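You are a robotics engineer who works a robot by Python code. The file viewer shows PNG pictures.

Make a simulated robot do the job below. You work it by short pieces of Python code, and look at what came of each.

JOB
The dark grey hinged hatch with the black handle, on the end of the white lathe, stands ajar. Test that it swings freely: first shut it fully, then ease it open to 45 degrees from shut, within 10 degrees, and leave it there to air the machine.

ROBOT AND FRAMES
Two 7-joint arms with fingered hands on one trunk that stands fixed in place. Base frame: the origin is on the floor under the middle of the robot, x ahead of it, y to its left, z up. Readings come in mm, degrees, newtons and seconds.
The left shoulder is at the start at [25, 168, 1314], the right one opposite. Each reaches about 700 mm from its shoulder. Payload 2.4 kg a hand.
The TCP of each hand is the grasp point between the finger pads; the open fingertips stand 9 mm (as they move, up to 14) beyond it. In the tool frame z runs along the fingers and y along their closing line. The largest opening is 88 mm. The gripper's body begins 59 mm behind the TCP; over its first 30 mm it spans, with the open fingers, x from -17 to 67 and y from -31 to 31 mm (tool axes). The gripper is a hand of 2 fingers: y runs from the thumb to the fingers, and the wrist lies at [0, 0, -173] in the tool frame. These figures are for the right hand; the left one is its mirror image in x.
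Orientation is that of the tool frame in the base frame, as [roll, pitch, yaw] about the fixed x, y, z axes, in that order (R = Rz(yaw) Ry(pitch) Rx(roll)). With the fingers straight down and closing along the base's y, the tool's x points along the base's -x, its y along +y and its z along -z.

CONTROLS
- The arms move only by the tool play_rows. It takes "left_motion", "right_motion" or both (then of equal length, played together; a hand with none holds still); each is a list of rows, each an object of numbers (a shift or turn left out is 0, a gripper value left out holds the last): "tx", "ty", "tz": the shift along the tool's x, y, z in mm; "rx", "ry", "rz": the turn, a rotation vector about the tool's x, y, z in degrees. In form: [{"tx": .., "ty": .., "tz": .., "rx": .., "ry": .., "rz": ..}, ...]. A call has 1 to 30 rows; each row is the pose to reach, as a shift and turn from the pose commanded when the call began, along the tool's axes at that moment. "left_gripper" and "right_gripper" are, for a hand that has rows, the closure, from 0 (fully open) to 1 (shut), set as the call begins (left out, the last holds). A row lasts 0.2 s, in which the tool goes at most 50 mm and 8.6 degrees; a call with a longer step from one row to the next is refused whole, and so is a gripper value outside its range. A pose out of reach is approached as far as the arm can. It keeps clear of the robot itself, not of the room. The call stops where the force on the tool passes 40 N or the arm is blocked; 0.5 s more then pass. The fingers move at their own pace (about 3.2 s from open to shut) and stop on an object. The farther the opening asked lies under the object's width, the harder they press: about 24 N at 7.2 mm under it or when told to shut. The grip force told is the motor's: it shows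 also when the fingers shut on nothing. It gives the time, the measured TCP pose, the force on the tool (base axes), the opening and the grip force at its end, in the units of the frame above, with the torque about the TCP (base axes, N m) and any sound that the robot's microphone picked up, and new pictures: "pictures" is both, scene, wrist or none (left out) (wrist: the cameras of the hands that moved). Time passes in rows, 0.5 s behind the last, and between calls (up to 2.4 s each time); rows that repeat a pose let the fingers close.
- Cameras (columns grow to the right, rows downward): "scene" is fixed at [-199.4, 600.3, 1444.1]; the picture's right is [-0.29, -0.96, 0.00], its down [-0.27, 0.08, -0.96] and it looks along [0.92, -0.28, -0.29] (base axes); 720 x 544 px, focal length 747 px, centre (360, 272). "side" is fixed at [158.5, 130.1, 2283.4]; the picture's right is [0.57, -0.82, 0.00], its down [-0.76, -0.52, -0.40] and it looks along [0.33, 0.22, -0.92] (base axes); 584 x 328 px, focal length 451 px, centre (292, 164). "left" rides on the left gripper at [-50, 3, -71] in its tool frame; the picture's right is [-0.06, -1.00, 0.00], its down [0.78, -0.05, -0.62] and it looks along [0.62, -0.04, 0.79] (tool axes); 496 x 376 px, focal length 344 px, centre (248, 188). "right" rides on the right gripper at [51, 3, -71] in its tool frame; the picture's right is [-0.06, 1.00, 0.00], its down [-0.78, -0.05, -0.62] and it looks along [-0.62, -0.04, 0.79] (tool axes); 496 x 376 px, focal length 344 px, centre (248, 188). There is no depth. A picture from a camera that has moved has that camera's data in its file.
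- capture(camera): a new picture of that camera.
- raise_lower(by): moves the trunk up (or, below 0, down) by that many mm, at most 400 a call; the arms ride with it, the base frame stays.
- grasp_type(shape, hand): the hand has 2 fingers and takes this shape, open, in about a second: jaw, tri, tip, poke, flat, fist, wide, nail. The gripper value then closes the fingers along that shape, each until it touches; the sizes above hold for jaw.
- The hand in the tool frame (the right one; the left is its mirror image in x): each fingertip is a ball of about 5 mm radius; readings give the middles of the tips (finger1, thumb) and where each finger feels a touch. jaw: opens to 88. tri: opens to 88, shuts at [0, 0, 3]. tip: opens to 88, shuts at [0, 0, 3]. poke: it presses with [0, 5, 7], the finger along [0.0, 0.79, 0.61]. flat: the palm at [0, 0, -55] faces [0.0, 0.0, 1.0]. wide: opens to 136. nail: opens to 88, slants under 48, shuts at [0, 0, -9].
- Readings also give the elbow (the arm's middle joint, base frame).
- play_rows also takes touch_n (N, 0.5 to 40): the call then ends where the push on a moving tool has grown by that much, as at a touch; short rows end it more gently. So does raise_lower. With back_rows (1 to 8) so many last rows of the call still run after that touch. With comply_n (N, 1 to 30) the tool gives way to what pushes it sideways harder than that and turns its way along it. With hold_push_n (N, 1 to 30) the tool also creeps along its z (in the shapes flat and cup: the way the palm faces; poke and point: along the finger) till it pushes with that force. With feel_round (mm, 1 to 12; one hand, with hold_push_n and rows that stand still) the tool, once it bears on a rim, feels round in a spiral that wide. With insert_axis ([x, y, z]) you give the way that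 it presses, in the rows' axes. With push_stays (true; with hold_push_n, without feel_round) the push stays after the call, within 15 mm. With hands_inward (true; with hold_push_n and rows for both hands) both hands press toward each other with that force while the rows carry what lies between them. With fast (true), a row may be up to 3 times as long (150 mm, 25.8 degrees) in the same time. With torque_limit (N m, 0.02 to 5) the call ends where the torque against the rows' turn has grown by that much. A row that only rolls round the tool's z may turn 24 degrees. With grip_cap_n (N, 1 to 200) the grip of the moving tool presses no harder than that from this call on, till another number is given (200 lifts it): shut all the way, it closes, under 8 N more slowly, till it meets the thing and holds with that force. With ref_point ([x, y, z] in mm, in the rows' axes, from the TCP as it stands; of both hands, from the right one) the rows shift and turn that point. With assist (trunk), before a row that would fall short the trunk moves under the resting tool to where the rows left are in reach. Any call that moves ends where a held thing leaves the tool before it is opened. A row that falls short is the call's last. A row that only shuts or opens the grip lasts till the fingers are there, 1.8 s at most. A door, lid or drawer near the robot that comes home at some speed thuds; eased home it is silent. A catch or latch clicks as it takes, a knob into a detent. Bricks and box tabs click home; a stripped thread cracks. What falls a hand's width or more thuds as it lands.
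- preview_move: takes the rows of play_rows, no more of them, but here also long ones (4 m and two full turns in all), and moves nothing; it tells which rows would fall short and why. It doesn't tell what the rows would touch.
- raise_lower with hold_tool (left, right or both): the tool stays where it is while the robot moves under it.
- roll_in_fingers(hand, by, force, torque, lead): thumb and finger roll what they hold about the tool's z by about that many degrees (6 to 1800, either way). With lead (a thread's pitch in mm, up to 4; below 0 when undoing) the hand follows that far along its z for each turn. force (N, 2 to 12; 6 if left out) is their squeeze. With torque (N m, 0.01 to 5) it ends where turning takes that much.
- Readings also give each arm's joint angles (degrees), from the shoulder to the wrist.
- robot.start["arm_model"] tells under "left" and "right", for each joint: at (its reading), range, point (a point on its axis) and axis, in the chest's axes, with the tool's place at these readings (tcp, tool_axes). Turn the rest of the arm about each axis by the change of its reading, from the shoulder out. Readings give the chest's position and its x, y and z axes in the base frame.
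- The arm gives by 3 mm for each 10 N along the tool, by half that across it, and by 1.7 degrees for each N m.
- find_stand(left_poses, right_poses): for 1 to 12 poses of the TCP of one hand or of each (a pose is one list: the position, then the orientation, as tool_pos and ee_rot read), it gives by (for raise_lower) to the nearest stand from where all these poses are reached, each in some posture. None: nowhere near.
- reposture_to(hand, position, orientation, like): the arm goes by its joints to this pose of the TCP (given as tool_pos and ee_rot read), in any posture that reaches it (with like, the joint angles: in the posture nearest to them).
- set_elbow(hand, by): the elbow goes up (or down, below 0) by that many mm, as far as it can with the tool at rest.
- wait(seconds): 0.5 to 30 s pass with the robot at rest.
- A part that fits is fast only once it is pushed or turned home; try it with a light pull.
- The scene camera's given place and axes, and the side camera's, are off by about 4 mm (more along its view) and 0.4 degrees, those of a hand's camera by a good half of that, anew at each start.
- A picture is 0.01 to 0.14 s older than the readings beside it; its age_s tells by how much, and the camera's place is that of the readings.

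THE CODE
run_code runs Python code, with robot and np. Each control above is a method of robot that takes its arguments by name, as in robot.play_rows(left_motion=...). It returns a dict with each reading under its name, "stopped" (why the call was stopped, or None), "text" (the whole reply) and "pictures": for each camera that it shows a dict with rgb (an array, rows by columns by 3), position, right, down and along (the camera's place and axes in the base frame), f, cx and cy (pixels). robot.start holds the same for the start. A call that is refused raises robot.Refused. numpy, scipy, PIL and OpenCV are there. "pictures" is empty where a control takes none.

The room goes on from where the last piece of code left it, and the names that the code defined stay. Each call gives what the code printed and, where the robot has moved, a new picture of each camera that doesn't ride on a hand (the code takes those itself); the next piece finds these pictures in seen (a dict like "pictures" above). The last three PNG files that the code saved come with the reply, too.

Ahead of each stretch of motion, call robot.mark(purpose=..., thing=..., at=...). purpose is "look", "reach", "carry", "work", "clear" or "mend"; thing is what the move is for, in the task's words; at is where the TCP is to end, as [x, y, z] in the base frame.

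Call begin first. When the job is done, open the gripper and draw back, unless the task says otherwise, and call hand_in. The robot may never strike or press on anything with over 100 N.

Request:
begin()

```text
The code runs in /workdir/runs/start0.
clock: 0.0
left_tool_pos: [270.5, 331.7, 1222.9]
left_ee_rot: [180.0, -0.2, -180.0]
left_wrist_force: [-0.3, -0.1, -1.2]
left_torque: [0.0, -0.03, 0.01]
left_width: 87.9
left_grasp_force: 0.1
left_shape: jaw
left_fingertips: [[0.3, 48.9, 3.1], [0.2, -50.2, 3.1]]
left_joint angles: [27.3, 86.0, -4.6, 121.4, 98.4, -110.2, 124.0]
left_elbow: [57.5, 437.5, 1307.3]
right_tool_pos: [354.7, 51.5, 1218.2]
right_ee_rot: [-179.9, 0.0, 180.0]
right_wrist_force: [0.3, 0.4, -0.5]
right_torque: [0.02, -0.02, 0.0]
right_width: 88.0
right_grasp_force: 0.0
right_shape: jaw
right_fingertips: [[-0.3, 49.5, 4.4], [-0.1, -49.8, 2.8]]
right_joint angles: [83.4, 6.2, -63.9, 92.5, 82.5, -115.3, -7.2]
right_elbow: [294.9, -172.8, 1288.9]
trunk travel left (down, up): [-543.0, 307.0]
chest position: [8.8, 1.9, 1314.2]
chest axes: [[0.9997, 0.0, -0.023], [0.0, 1.0, -0.0017], [0.023, 0.0017, 0.9997]]
at 0 s; pictures: scene, side
```

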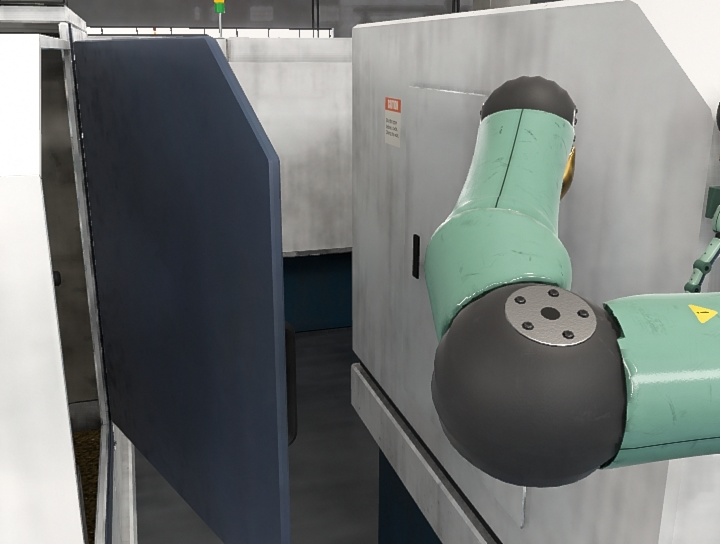

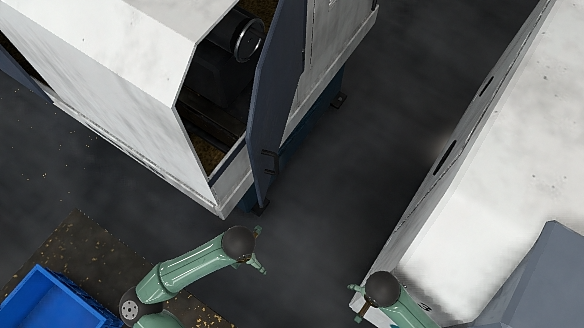

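```python
from PIL import Image
import json
print(robot.start.keys())
P={}
for c in ['scene','side','left','right']:
    r=robot.capture(camera=c)
    P[c]=r['pictures'][c]
    print(c,{k:v for k,v in P[c].items() if k!='rgb'})
def sv(p,name,box=None,s=2):
    im=Image.fromarray(np.asarray(p['rgb']).astype(np.uint8))
    if box: im=im.crop(box)
    im=im.resize((int(im.width*s),int(im.height*s)),Image.LANCZOS); im.save(name)
sv(P['side'],'a.png',(150,0,400,250),4)
sv(P['left'],'b.png'); sv(P['right'],'c.png')
print(robot.start['arm_model'])
```

```text
dict_keys(['stopped', 'text', 'clock', 'left_tool_pos', 'left_ee_rot', 'left_wrist_force', 'left_torque', 'left_width', 'left_grasp_force', 'left_shape', 'left_fingertips', 'left_joint angles', 'left_elbow', 'right_tool_pos', 'right_ee_rot', 'right_wrist_force', 'right_torque', 'right_width', 'right_grasp_force', 'right_shape', 'right_fingertips', 'right_joint angles', 'right_elbow', 'trunk travel left (down, up)', 'chest position', 'chest axes', 'pictures', 'arm_model'])
scene {'position': array([-199.4,  600.3, 1444.1]), 'right': array([-0.2874, -0.9578,  0.    ]), 'down': array([-0.2749,  0.0825, -0.9579]), 'along': array([ 0.9175, -0.2753, -0.287 ]), 'f': 747.3, 'cx': 360.0, 'cy': 272.0, 'age_s': 0.086}
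side {'position': array([ 158.5,  130.1, 2283.4]), 'right': array([ 0.5652, -0.825 ,  0.    ]), 'down': array([-0.7576, -0.5191, -0.3957]), 'along': array([ 0.3265,  0.2237, -0.9184]), 'f': 450.6, 'cx': 292.0, 'cy': 164.0, 'age_s': 0.086}
left {'position': array([ 319.4,  335.3, 1295.1]), 'right': array([ 6.050e-02, -9.981e-01,  6.000e-04]), 'down': array([-0.7825, -0.047 ,  0.621 ]), 'along': array([-0.6198, -0.038 , -0.7838]), 'f': 344.5, 'cx': 248.0, 'cy': 188.0, 'age_s': 0.089}
right {'position': array([ 305.7,   54.2, 1290.2]), 'right': array([ 0.0605,  0.9982, -0.0022]), 'down': array([ 0.7845, -0.0462,  0.6185]), 'along': array([ 0.6172, -0.0392, -0.7858]), 'f': 344.5, 'cx': 248.0, 'cy': 188.0, 'age_s': 0.066}
{'left': {'at': [27.31, 86.04, -4.62, 121.44, 98.39, -110.19, 123.95], 'range': [[-66.0, 170.0], [-23.0, 147.0], [-147.0, 147.0], [2.0, 144.0], [-164.0, 164.0], [-115.0, 115.0], [-172.0, 172.0]], 'point': [[16.3, 101.5, 0.5], [16.3, 165.6, 0.6], [18.9, 246.5, -4.2], [50.2, 435.2, -4.8], [125.6, 416.5, 28.3], [256.2, 327.2, 89.9], [257.6, 327.4, 34.9]], 'axis': [[0.0, -1.0, -0.0017], [0.8872, -0.0008, 0.4613], [-0.0318, -0.9977, 0.0596], [0.3873, -0.0673, -0.9195], [-0.7695, 0.5257, -0.3626], [-0.5589, -0.8291, -0.0161], [-0.0244, -0.0029, 0.9997]], 'slides': [False, False, False, False, False, False, False], 'tcp': [260.4, 327.7, -83.2], 'tool_axes': [[-0.9997, 0.0007, -0.0244], [0.0007, 1.0, 0.0029], [0.0244, 0.0029, -0.9997]]}, 'right': {'at': [83.39, 6.2, -63.9, 92.54, 82.55, -115.31, -7.16], 'range': [[-66.0, 170.0], [-23.0, 147.0], [-147.0, 147.0], [2.0, 144.0], [-164.0, 164.0], [-115.0, 115.0], [-172.0, 172.0]], 'point': [[16.3, -106.0, 0.2], [16.3, -170.1, 0.0], [96.4, -178.8, -9.0], [287.4, -174.7, -18.4], [322.8, -105.0, 13.6], [340.1, 47.0, 86.9],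 [341.5, 47.2, 32.0]], 'axis': [[0.0, -1.0, -0.0017], [-0.1122, 0.0017, -0.9937], [0.9879, -0.1078, -0.1118], [0.0536, -0.4389, 0.8969], [0.1019, 0.8959, 0.4323], [0.9919, -0.1246, 0.0244], [0.0249, 0.0023, -0.9997]], 'slides': [False, False, False, False, False, False, False], 'tcp': [344.4, 47.4, -86.1], 'tool_axes': [[-0.9997, 0.0, -0.0249], [-0.0001, 1.0, 0.0023], [0.0249, 0.0023, -0.9997]]}}
at 0 s; pictures: a.png, b.png, c.png
```

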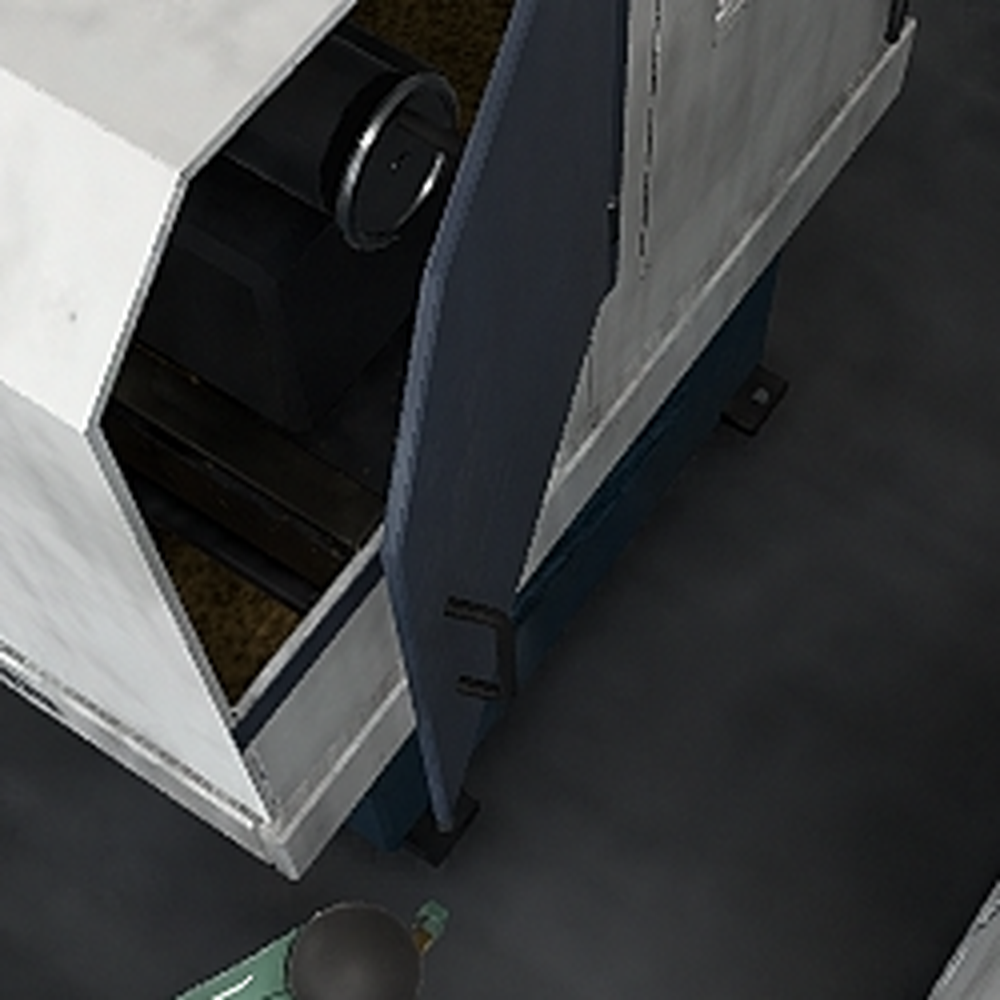

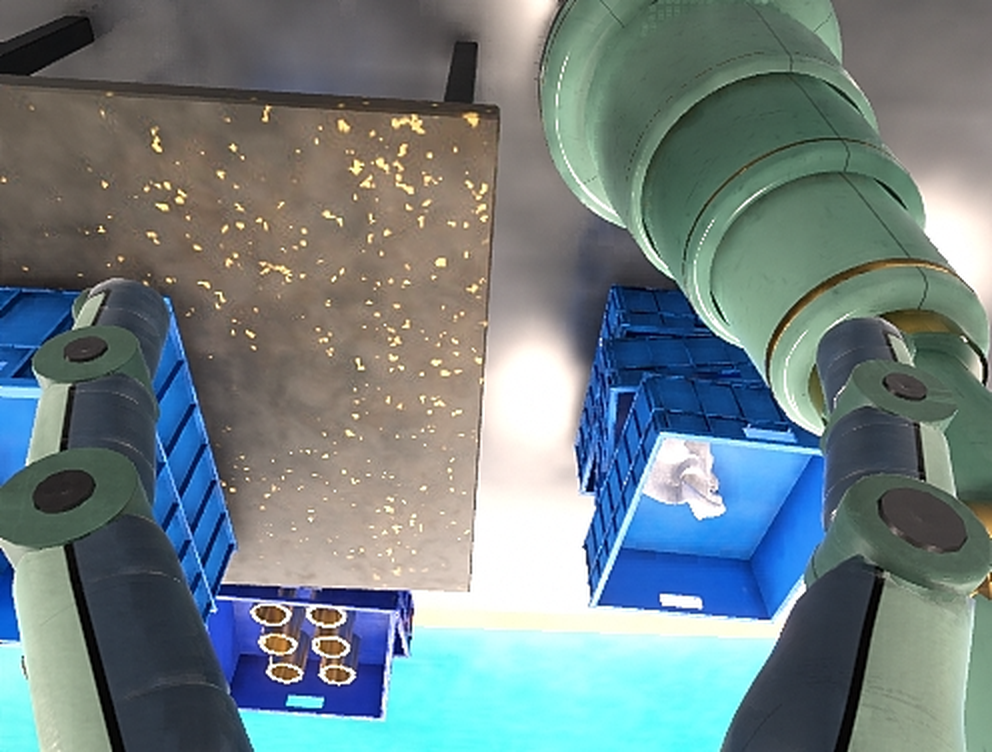

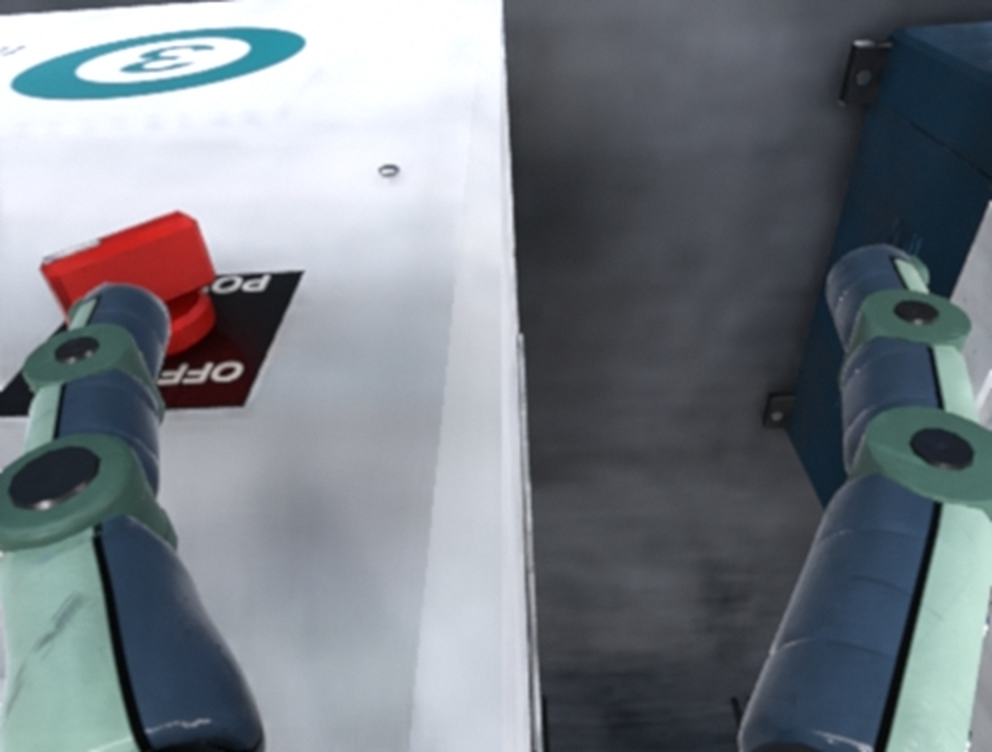

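```python
def sv(p,name,box=None,s=2,g=1.0):
    a=np.asarray(p['rgb']).astype(float)/255
    im=Image.fromarray((a**g*255).astype(np.uint8))
    if box: im=im.crop(box)
    im=im.resize((int(im.width*s),int(im.height*s)),Image.BICUBIC); im.save(name)
def avg(c,n=8):
    ps=[robot.capture(camera=c)['pictures'][c] for i in range(n)]
    p=dict(ps[-1]); p['rgb']=np.mean([np.asarray(q['rgb']).astype(float) for q in ps],0); return p
S0=avg('scene'); T0=avg('side')
sv(S0,'a.png',(0,0,340,272),4,0.6)
sv(S0,'b.png',(0,272,340,544),4,0.6)
sv(T0,'c.png',(160,0,340,240),6,0.6)
```

```text
at 0 s; pictures: a.png, b.png, c.png
```

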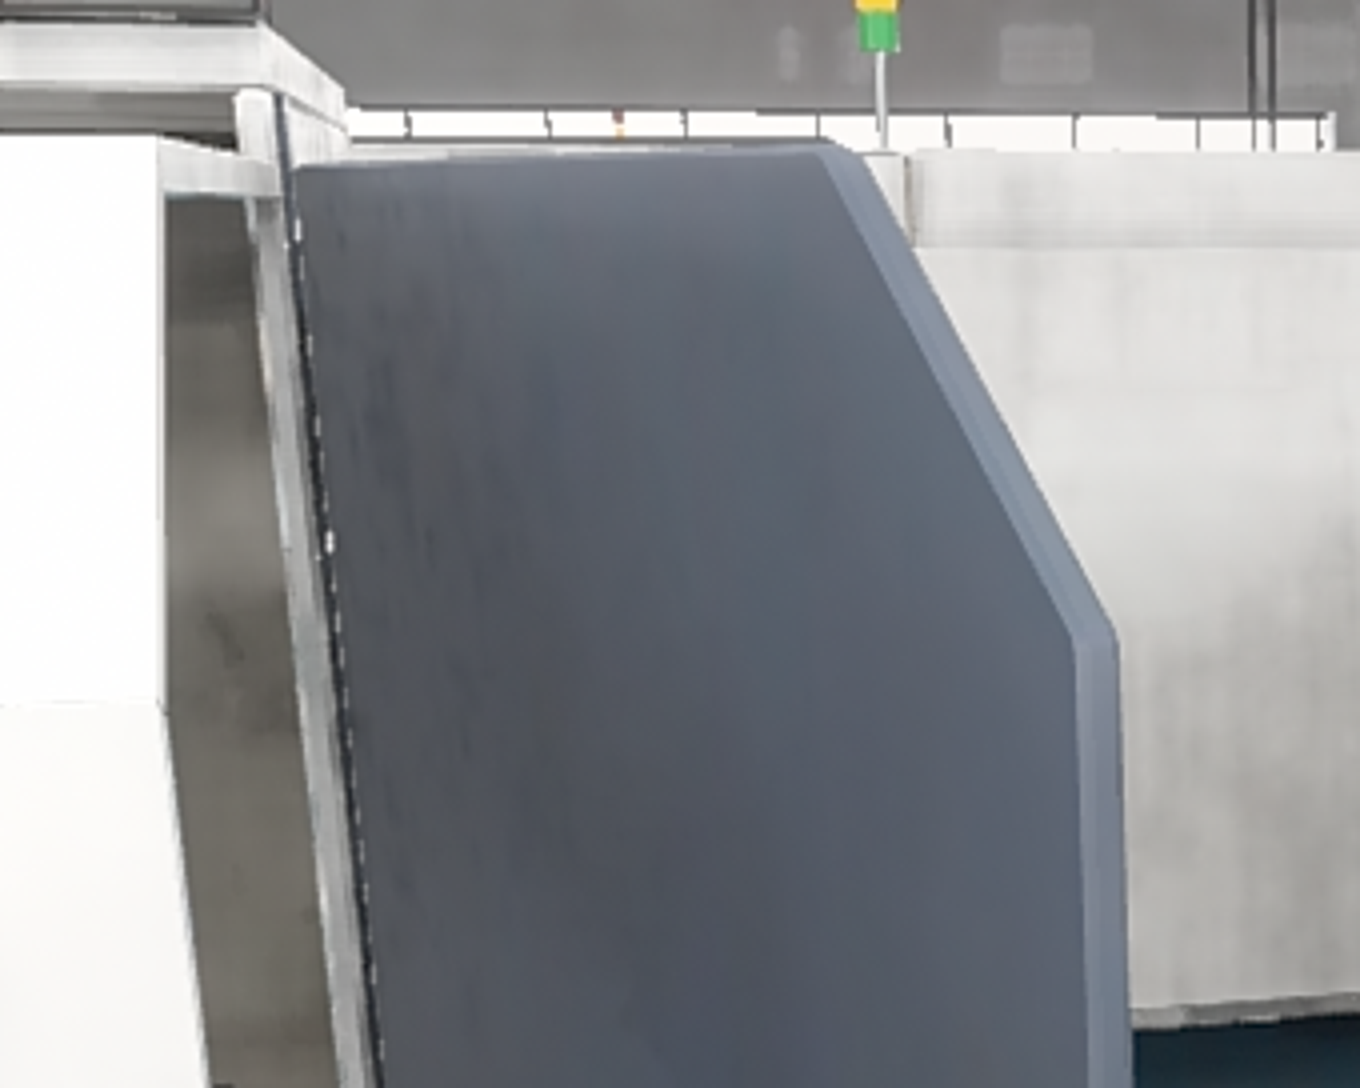

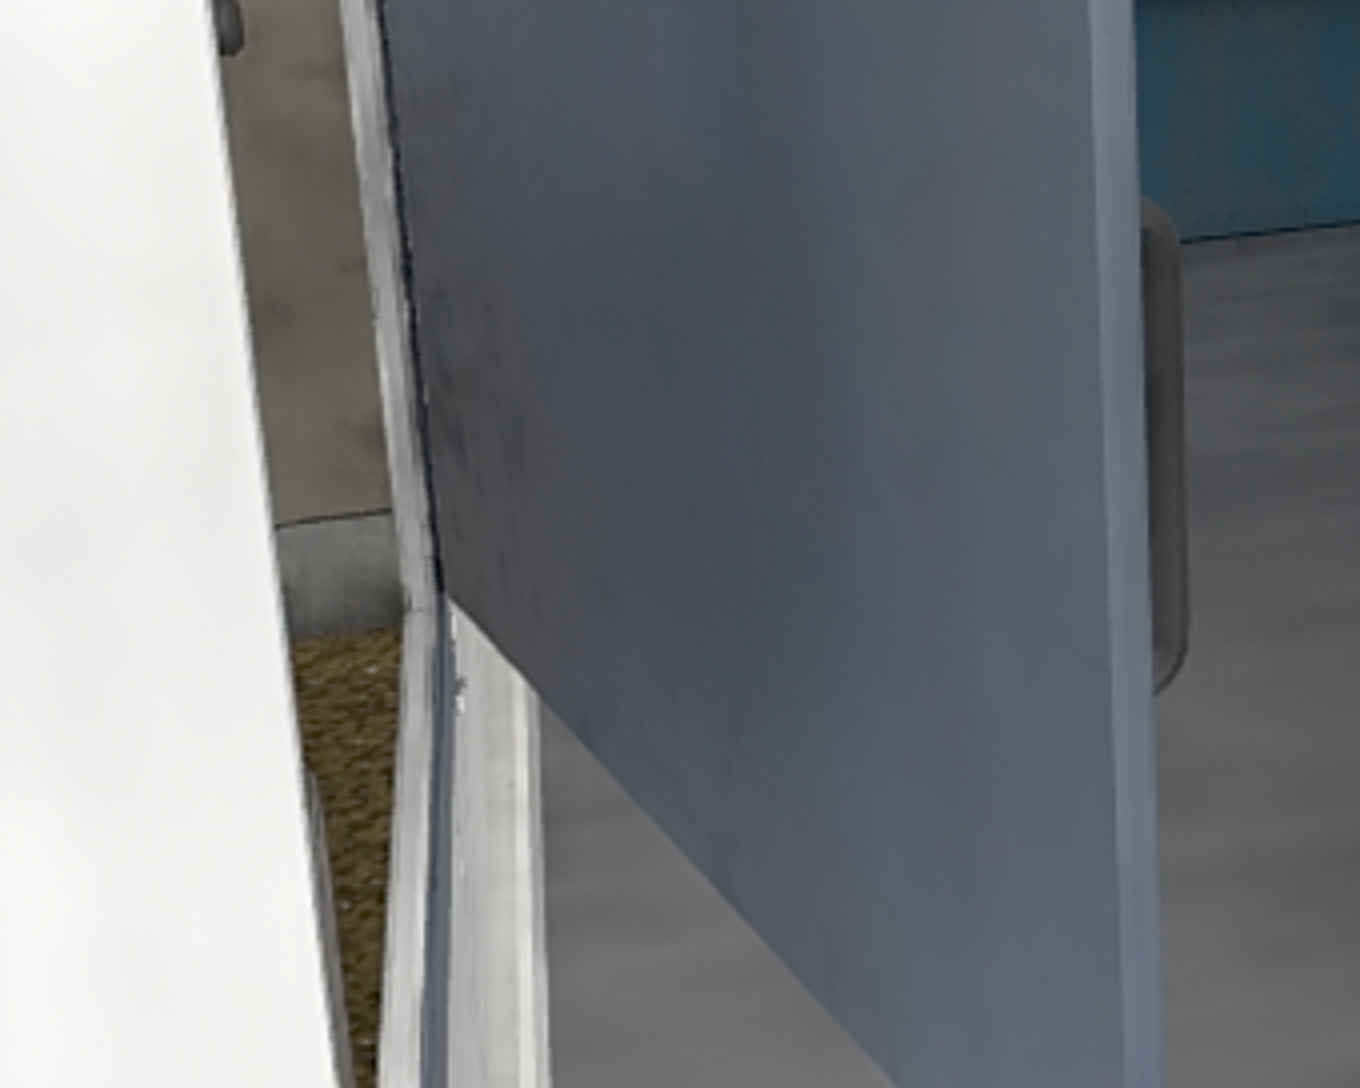

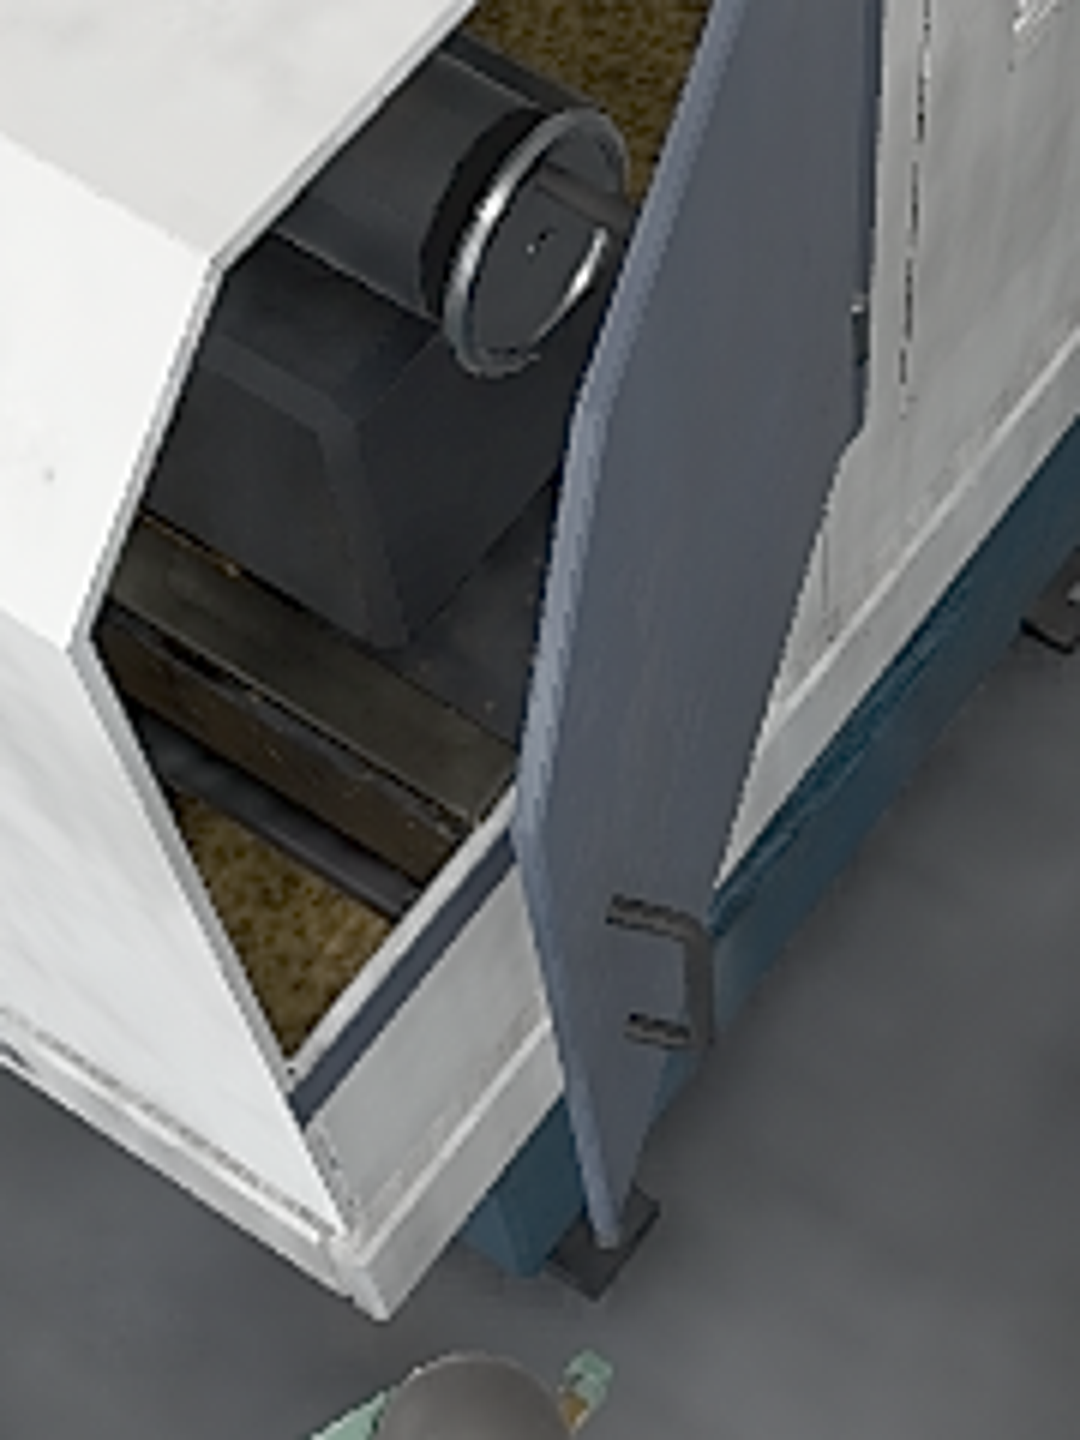

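```python
def ray(p,u,v):
    d=np.array(p['along'])+np.array(p['right'])*(u-p['cx'])/p['f']+np.array(p['down'])*(v-p['cy'])/p['f']
    return np.array(p['position'],float),d/np.linalg.norm(d)
def tri(*obs):
    A=np.zeros((3,3));b=np.zeros(3);R=[ray(*o) for o in obs]
    for o,d in R:
        M=np.eye(3)-np.outer(d,d);A+=M;b+=M@o
    x=np.linalg.solve(A,b)
    return x.round(1),[round(float(np.linalg.norm(np.cross(x-o,d))),1) for o,d in R]
def proj(p,x):
    d=np.array(x)-p['position'];z=d@p['along']
    return np.array([p['cx']+p['f']*(d@p['right'])/z,p['cy']+p['f']*(d@p['down'])/z])
def atz(p,u,v,z,ax=2):
    o,d=ray(p,u,v);return (o+d*(z-o[ax])/d[ax]).round(1)
A=lambda x,y:(S0,x/4,y/4)
B=lambda x,y:(S0,x/4,272+y/4)
C=lambda x,y:(T0,160+x/6,y/6)
print('door top chamfer',tri(A(838,150),C(592,405)))
print('door low chamfer',tri(A(1095,638),C(530,825)))
print('lathe top chamfer',tri(A(160,138),C(214,260)))
print('lathe low chamfer',tri(A(162,705),C(72,648)))
print('hinge bottom',tri(A(445,595+1088),C(848,445)))
print('handle top',tri(B(1160,215),C(697,925)))
print('handle bot',tri(B(1165,675),C(702,1040)))
```

```text
door top chamfer (array([ 601.6,  520.7, 1455.4]), [2.4, 2.4])
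door low chamfer (array([ 489.3,  478.7, 1345.6]), [1.5, 1.5])
lathe top chamfer (array([ 573.8,  676.3, 1457. ]), [1.8, 1.8])
lathe low chamfer (array([ 449.7,  676.2, 1345.7]), [1.5, 1.5])
hinge bottom (array([1000.9,  669.4,  842.6]), [6.7, 6.7])
handle top (array([ 558.7,  455.4, 1153.6]), [2.6, 2.6])
handle bot (array([ 557.8,  457.6, 1013.1]), [2.2, 2.2])
at 0 s; pictures: none, as the robot has not moved
```

```python
from scipy.spatial.transform import Rotation as Rot
H=np.array([1000.,665.]); h0=np.array([558.3,456.5]); th0=20.5
def rz2(a): a=np.radians(a); return np.array([[np.cos(a),-np.sin(a)],[np.sin(a),np.cos(a)]])
def hpos(th,z=1110): return np.r_[H+rz2(th-th0)@(h0-H),z]
def Rtool(psi,pitch=0,up=1):
    # z along yaw psi, pitched down by pitch; up=1: left camera (-x) above
    a=np.radians(psi);b=np.radians(pitch)
    z=np.array([np.cos(a)*np.cos(b),np.sin(a)*np.cos(b),-np.sin(b)])
    y=np.array([-np.sin(a),np.cos(a),0])*up
    return np.c_[np.cross(y,z),y,z]
def eul(R): return Rot.from_matrix(R).as_euler('xyz',degrees=True)
def pose(p,R): return [float(v) for v in np.r_[p,eul(R)]]
import warnings; warnings.filterwarnings('ignore')
for th in [0,20,40,45]:
    for al in [0,15,30,45,60]:
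        r=robot.find_stand(left_poses=[pose(hpos(th),Rtool(th+al,3))])
        print(th,al,hpos(th).round(),r['text'][:150].replace('\n',' | '))
sv(S0,'a.png',(340,0,720,544),2.5,1);sv(T0,'b.png',(300,0,584,328),4,0.8)
```

```text
0 0 [ 513.  624. 1110.] by: None
0 15 [ 513.  624. 1110.] by: None
0 30 [ 513.  624. 1110.] by: -200.0
0 45 [ 513.  624. 1110.] by: -200.0
0 60 [ 513.  624. 1110.] by: -200.0
20 0 [ 556.  460. 1110.] by: -200.0
20 15 [ 556.  460. 1110.] by: -200.0
20 30 [ 556.  460. 1110.] by: -200.0
20 45 [ 556.  460. 1110.] by: -200.0
20 60 [ 556.  460. 1110.] by: -300.0
40 0 [ 653.  321. 1110.] by: -200.0
40 15 [ 653.  321. 1110.] by: None
40 30 [ 653.  321. 1110.] by: None
40 45 [ 653.  321. 1110.] by: None
40 60 [ 653.  321. 1110.] by: None
45 0 [ 685.  292. 1110.] by: None
45 15 [ 685.  292. 1110.] by: None
45 30 [ 685.  292. 1110.] by: None
45 45 [ 685.  292. 1110.] by: None
45 60 [ 685.  292. 1110.] by: None
at 0 s; pictures: scene, side, a.png, b.png
```

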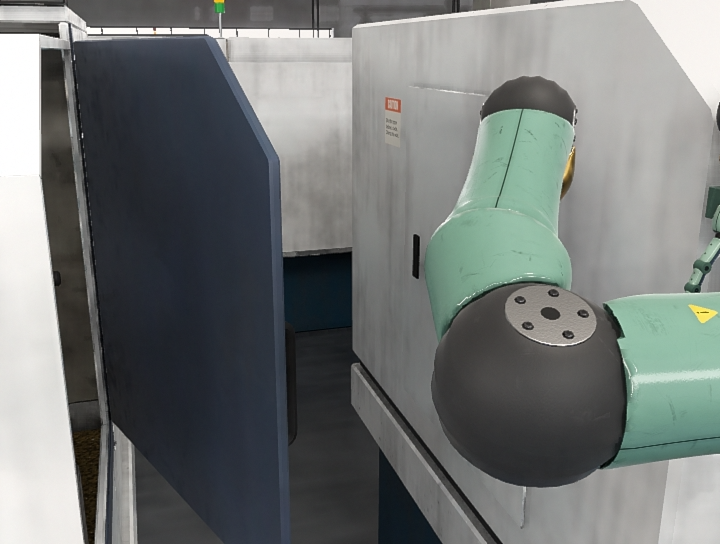

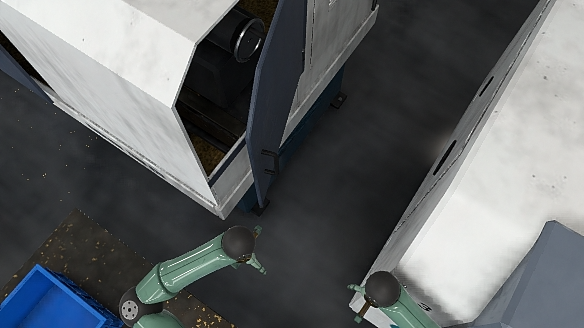

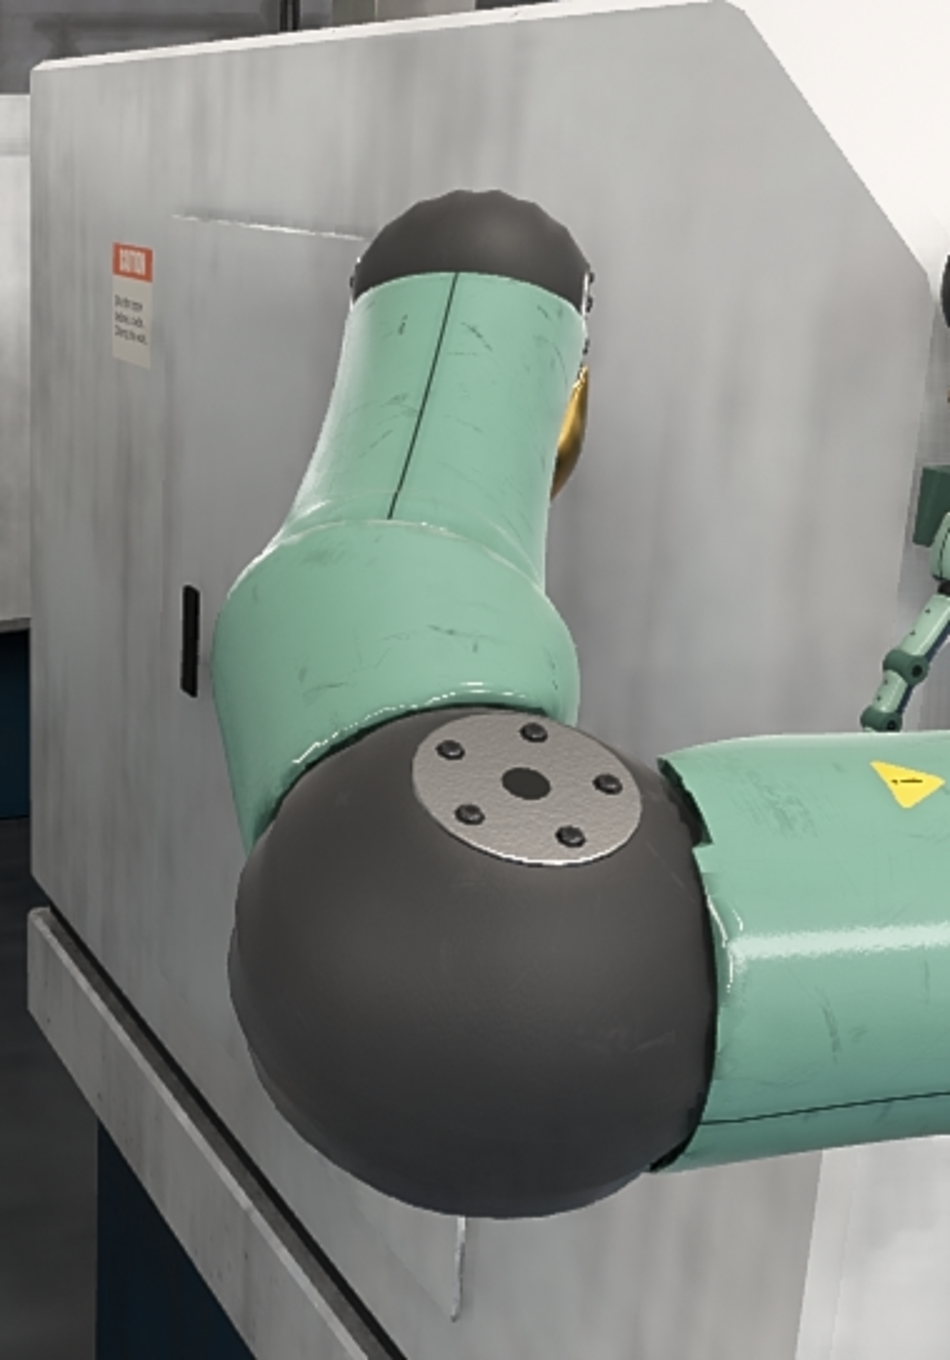

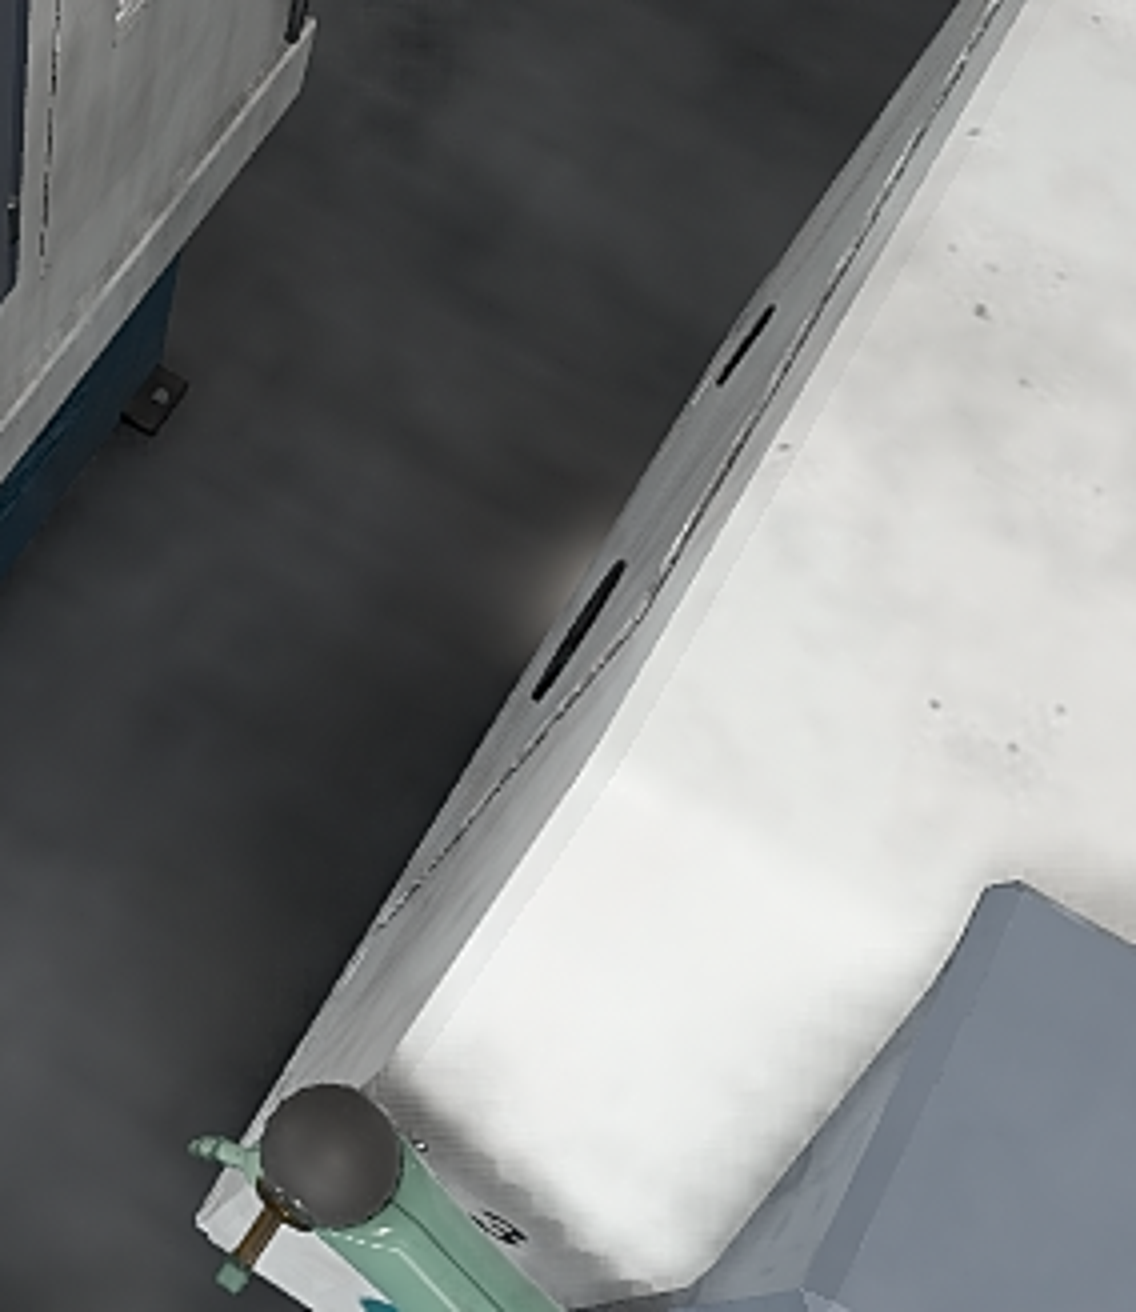

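```python
D=lambda x,y:(S0,340+x/2.5,y/2.5)
E=lambda x,y:(T0,300+x/4,y/4)
print('m2 top chamfer',tri(D(737,5),E(592,755)))
print('m2 low chamfer',tri(D(928,275),E(388,1055)))
Rc=P['right']
for nm,(u,v) in dict(pl1=(303,271),pl2=(246,405),num=(160,62),edge1=(503,10),edge2=(520,330),screw=(388,171)).items():
    print(nm,[atz(Rc,u/2,v/2,x,0) for x in (440,450)])
for nm,(u,v) in dict(k1=(180,212),k2=(42,265)).items():
    print(nm,[atz(Rc,u/2,v/2,x,0) for x in (410,420,430)])
# reach probe: max x reach by height
for z in [1310,1200,1110,1000,900,800]:
    lo,hi=500,1000;by=None
    for i in range(7):
        m=(lo+hi)/2
        r=robot.find_stand(left_poses=[pose([m,168,z],Rtool(0,1))])
        if r['by'] is None: hi=m
        else: lo=m;by=r['by']
    print(z,lo,by)
```

```text
m2 top chamfer (array([ 561.3,   53.1, 1493.7]), [1.3, 1.3])
m2 low chamfer (array([ 417.6,   55.6, 1386. ]), [0.0, 0.0])
pl1 [array([ 440. ,  -32.9, 1044.5]), array([ 450. ,  -39.4, 1026.2])]
pl2 [array([ 440.,  -32., 1128.]), array([ 450. ,  -38.4, 1115.9])]
num [array([ 440. , -240.4,  667.9]), array([ 450. , -262.3,  621.5])]
edge1 [array([440. ,  51.2, 545.9]), array([450. ,  51. , 490.5])]
edge2 [array([ 440. ,   53.9, 1094.3]), array([ 450. ,   53.9, 1079.7])]
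screw [array([440. , -11.1, 942.4]), array([450. , -15.9, 916.4])]
k1 [array([ 410. ,  -71.7, 1048.8]), array([ 420. ,  -83.7, 1025.7]), array([ 430. ,  -95.8, 1002.5])]
k2 [array([ 410. , -105.3, 1085.7]), array([ 420. , -120.6, 1066.1]), array([ 430. , -135.9, 1046.5])]
1310 691.40625 0.0
1200 703.125 -200.0
1110 714.84375 -300.0
1000 738.28125 -400.0
900 761.71875 -500.0
800 769.53125 -500.0
at 0 s; pictures: scene, side
```

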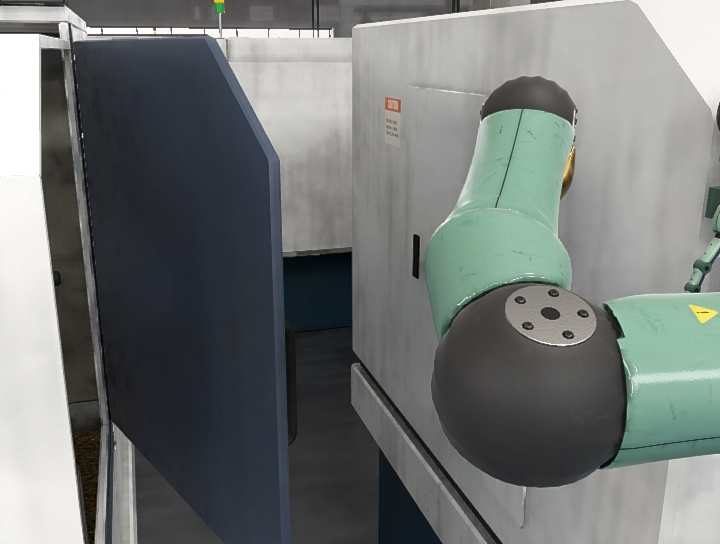

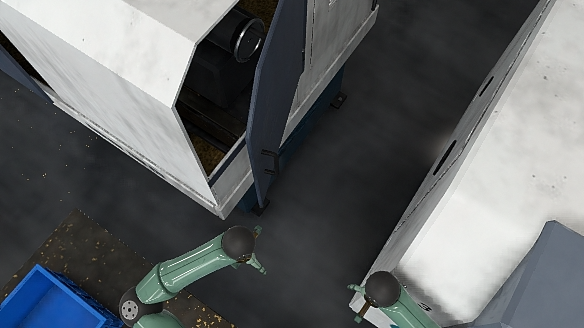

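```python
def cur(r,h='left'):
    return np.array(r[h+'_tool_pos'],float),Rot.from_euler('xyz',r[h+'_ee_rot'],degrees=True).as_matrix()
def rel(p0,R0,p,R):
    t=R0.T@(np.array(p)-p0);w=Rot.from_matrix(R0.T@R).as_rotvec(degrees=True)
    return dict(zip(['tx','ty','tz','rx','ry','rz'],[float(v) for v in np.r_[t,w]]))
last=robot.start
p0,R0=cur(last)
for x in [680,700,710,720,740]:
    r=robot.preview_move(left_motion=[rel(p0,R0,[500,250,1310],Rtool(0,1)),rel(p0,R0,[x,168,1310],Rtool(0,1))])
    print(x,r['text'])
print(r.keys())
print('table corner',tri((P['left'],498/2,108/2),(T0,78,209)))
for z in (750,800,900): print(z,atz(P['left'],498/2,115/2,z),atz(T0,78,209,z),atz(T0,230,318,z))
for z in (850,900,950,1000): print(z,atz(P['left'],168/2,292/2,z),atz(T0,38,264,z))
sv(T0,'b.png',(0,170,300,328),4,0.8)
```

```text
680 every row is in reach
left fingertips at the last pose, as now bent (base frame): [[681.0, 216.0, 1312.0], [681.0, 117.0, 1312.0]]
700 every row is in reach
left fingertips at the last pose, as now bent (base frame): [[701.0, 216.0, 1312.0], [701.0, 117.0, 1312.0]]
710 every row is in reach
left fingertips at the last pose, as now bent (base frame): [[711.0, 216.0, 1312.0], [711.0, 117.0, 1312.0]]
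720 every row is in reach
left fingertips at the last pose, as now bent (base frame): [[721.0, 216.0, 1312.0], [721.0, 117.0, 1312.0]]
740 left hand would fall short: row 2 (row 2: the arm is stretched; short by 16.0 mm and 0.0 degrees; no clear posture reaches the last pose from here; with assist the robot looks for a place from which the rows are in reach)
left fingertips at the last pose, as now bent (base frame): [[741.0, 216.0, 1312.0], [741.0, 117.0, 1312.0]]
dict_keys(['stopped', 'text', 'left hand would fall short', 'left fingertips at the last pose, as now bent (base frame)', 'pictures'])
table corner (array([ 284. ,  407. , 1662.9]), [155.9, 155.9])
750 [146.5 322.9 750. ] [ 130.4 1032.4  750. ] [143.7 362.7 750. ]
800 [162.4 324.1 800. ] [ 131.3 1003.   800. ] [144.2 355.1 800. ]
900 [194.1 326.3 900. ] [133.1 944.1 900. ] [145.1 339.9 900. ]
850 [ 33.  564.6 850. ] [-69.8 947.1 850. ]
900 [ 65.2 538.8 900. ] [-61.8 918.6 900. ]
950 [ 97.4 513.1 950. ] [-53.8 890.1 950. ]
1000 [ 129.5  487.3 1000. ] [ -45.9  861.6 1000. ]
at 0 s; pictures: scene, side, b.png
```

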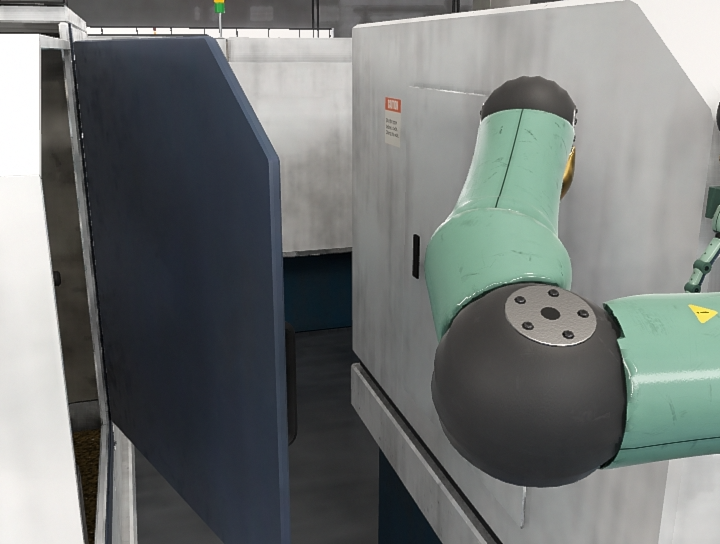

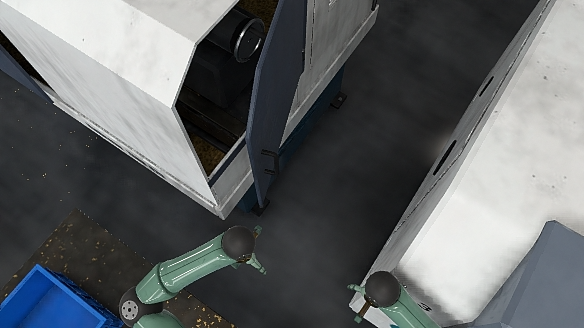

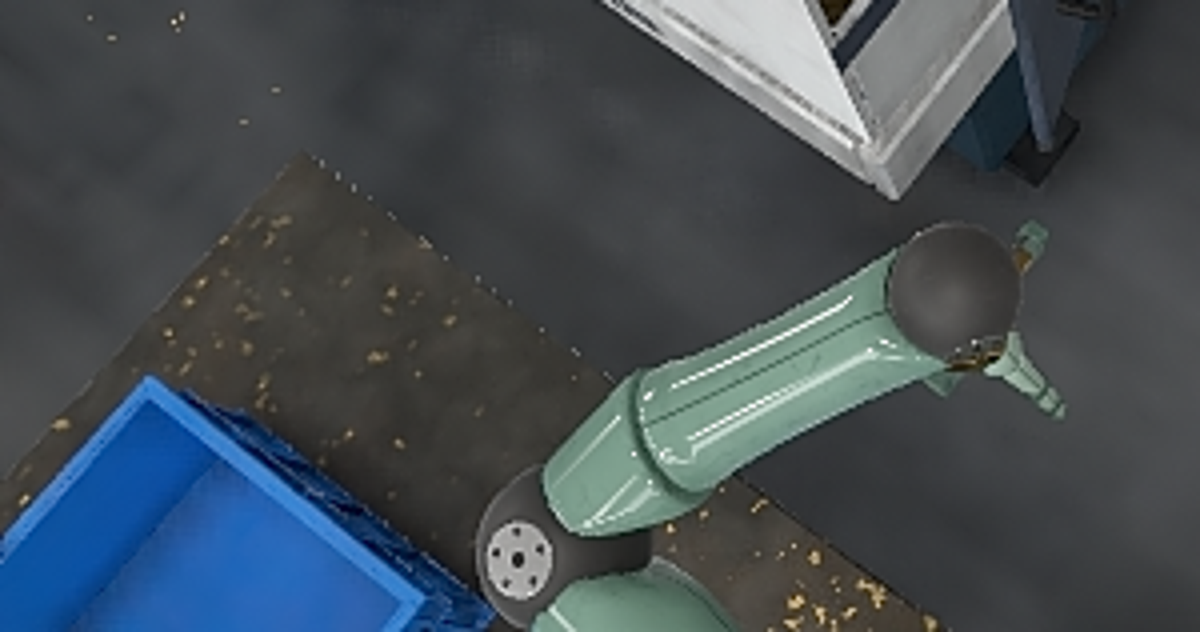

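```python
def ease(n,a=0.25):
    t=(np.arange(n)+.5)/n; v=np.minimum(1,np.minimum(t,1-t)/a); return np.cumsum(v)/v.sum()
def path(p0,R0,p1,R1,n,off=0):
    w=Rot.from_matrix(R0.T@R1).as_rotvec();o=np.array([0,0,off]);out=[]
    a=p0+R0@o;b=np.array(p1)+R1@o
    for s in ease(n):
        R=R0@Rot.from_rotvec(w*s).as_matrix();out.append((a+(b-a)*s-R@o,R))
    return out
def rows(p0,R0,ps): return [rel(p0,R0,p,R) for p,R in ps]
pL,RL=cur(last);pR,RR=cur(last,'right')
Rg=Rtool(40); pre=hpos(th0,1070)-125*Rg[:,2]
preup=pre+[0,0,330]
mL=rows(pL,RL,path(pL,RL,preup,Rg,16,-173)); mR=rows(pR,RR,path(pR,RR,[260,-30,1218],RR,16))
print(pre,robot.preview_move(left_motion=mL,right_motion=mR)['text'])
print('bin',tri((P['left'],237/2,545/2),(T0,106,319.5)))
```

```text
[ 462.54444461  376.15154879 1070.        ] every row is in reach
left fingertips at the last pose, as now bent (base frame): [[431.0, 415.0, 1401.0], [494.0, 339.0, 1401.0]]
right fingertips at the last pose, as now bent (base frame): [[258.0, 18.0, 1215.0], [258.0, -80.0, 1216.0]]
bin (array([ -44.9,  530.3, 1031.7]), [53.6, 53.6])
at 0 s; pictures: scene, side
```

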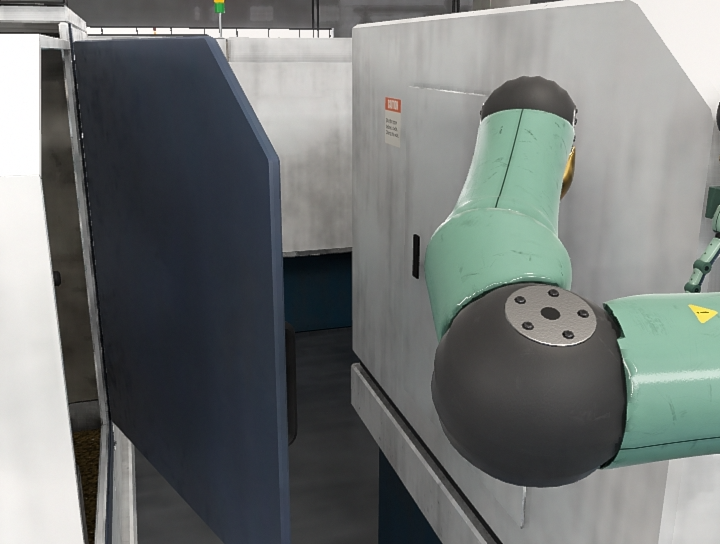

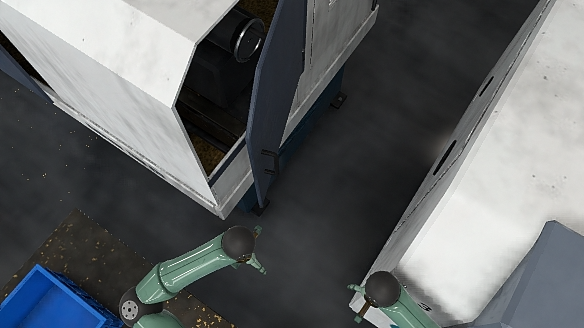

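```python
robot.mark(purpose='reach',thing='black handle of the hatch',at=[float(v) for v in pre])
last=robot.play_rows(left_motion=mL,right_motion=mR,left_gripper=0.57,pictures='wrist')
print(last['text'])
W1=last['pictures']['left']; sv(W1,'a.png'); sv(last['pictures']['right'],'b.png')
```

```text
clock: 4.4
left_tool_pos: [460.1, 373.9, 1401.2]
left_ee_rot: [-170.4, 89.9, -130.3]
left_wrist_force: [1.1, 0.5, -0.6]
left_torque: [-0.04, 0.02, -0.02]
left_width: 38.2
left_grasp_force: 0.0
left_shape: jaw
left_fingertips: [[0.3, 24.6, 4.2], [-0.6, -24.8, 3.0]]
left_joint angles: [59.5, 58.4, -28.7, 115.2, -0.2, -88.0, 143.3]
left_elbow: [167.8, 390.4, 1254.1]
right_tool_pos: [259.0, -31.2, 1219.9]
right_ee_rot: [-179.9, 0.0, 180.0]
right_wrist_force: [-0.2, 0.0, -0.4]
right_torque: [-0.03, 0.01, 0.0]
right_width: 88.0
right_grasp_force: 0.0
right_shape: jaw
right_fingertips: [[-0.3, 49.5, 4.4], [0.3, -50.4, 3.3]]
right_joint angles: [98.1, 29.9, -77.9, 127.9, 104.4, -98.5, 9.8]
right_elbow: [271.4, -280.8, 1352.7]
left joints allow a turn about the tool's z of: [340.0, -110.0]
right joints allow a turn about the tool's z of: [210.0, -180.0]
trunk travel left (down, up): [-543.0, 307.0]
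chest position: [9.5, 0.3, 1314.4]
chest axes: [[0.9997, 0.0, -0.0232], [0.0, 1.0, -0.0009], [0.0232, 0.0009, 0.9997]]
at 4 s; pictures: scene, side, a.png, b.png
```

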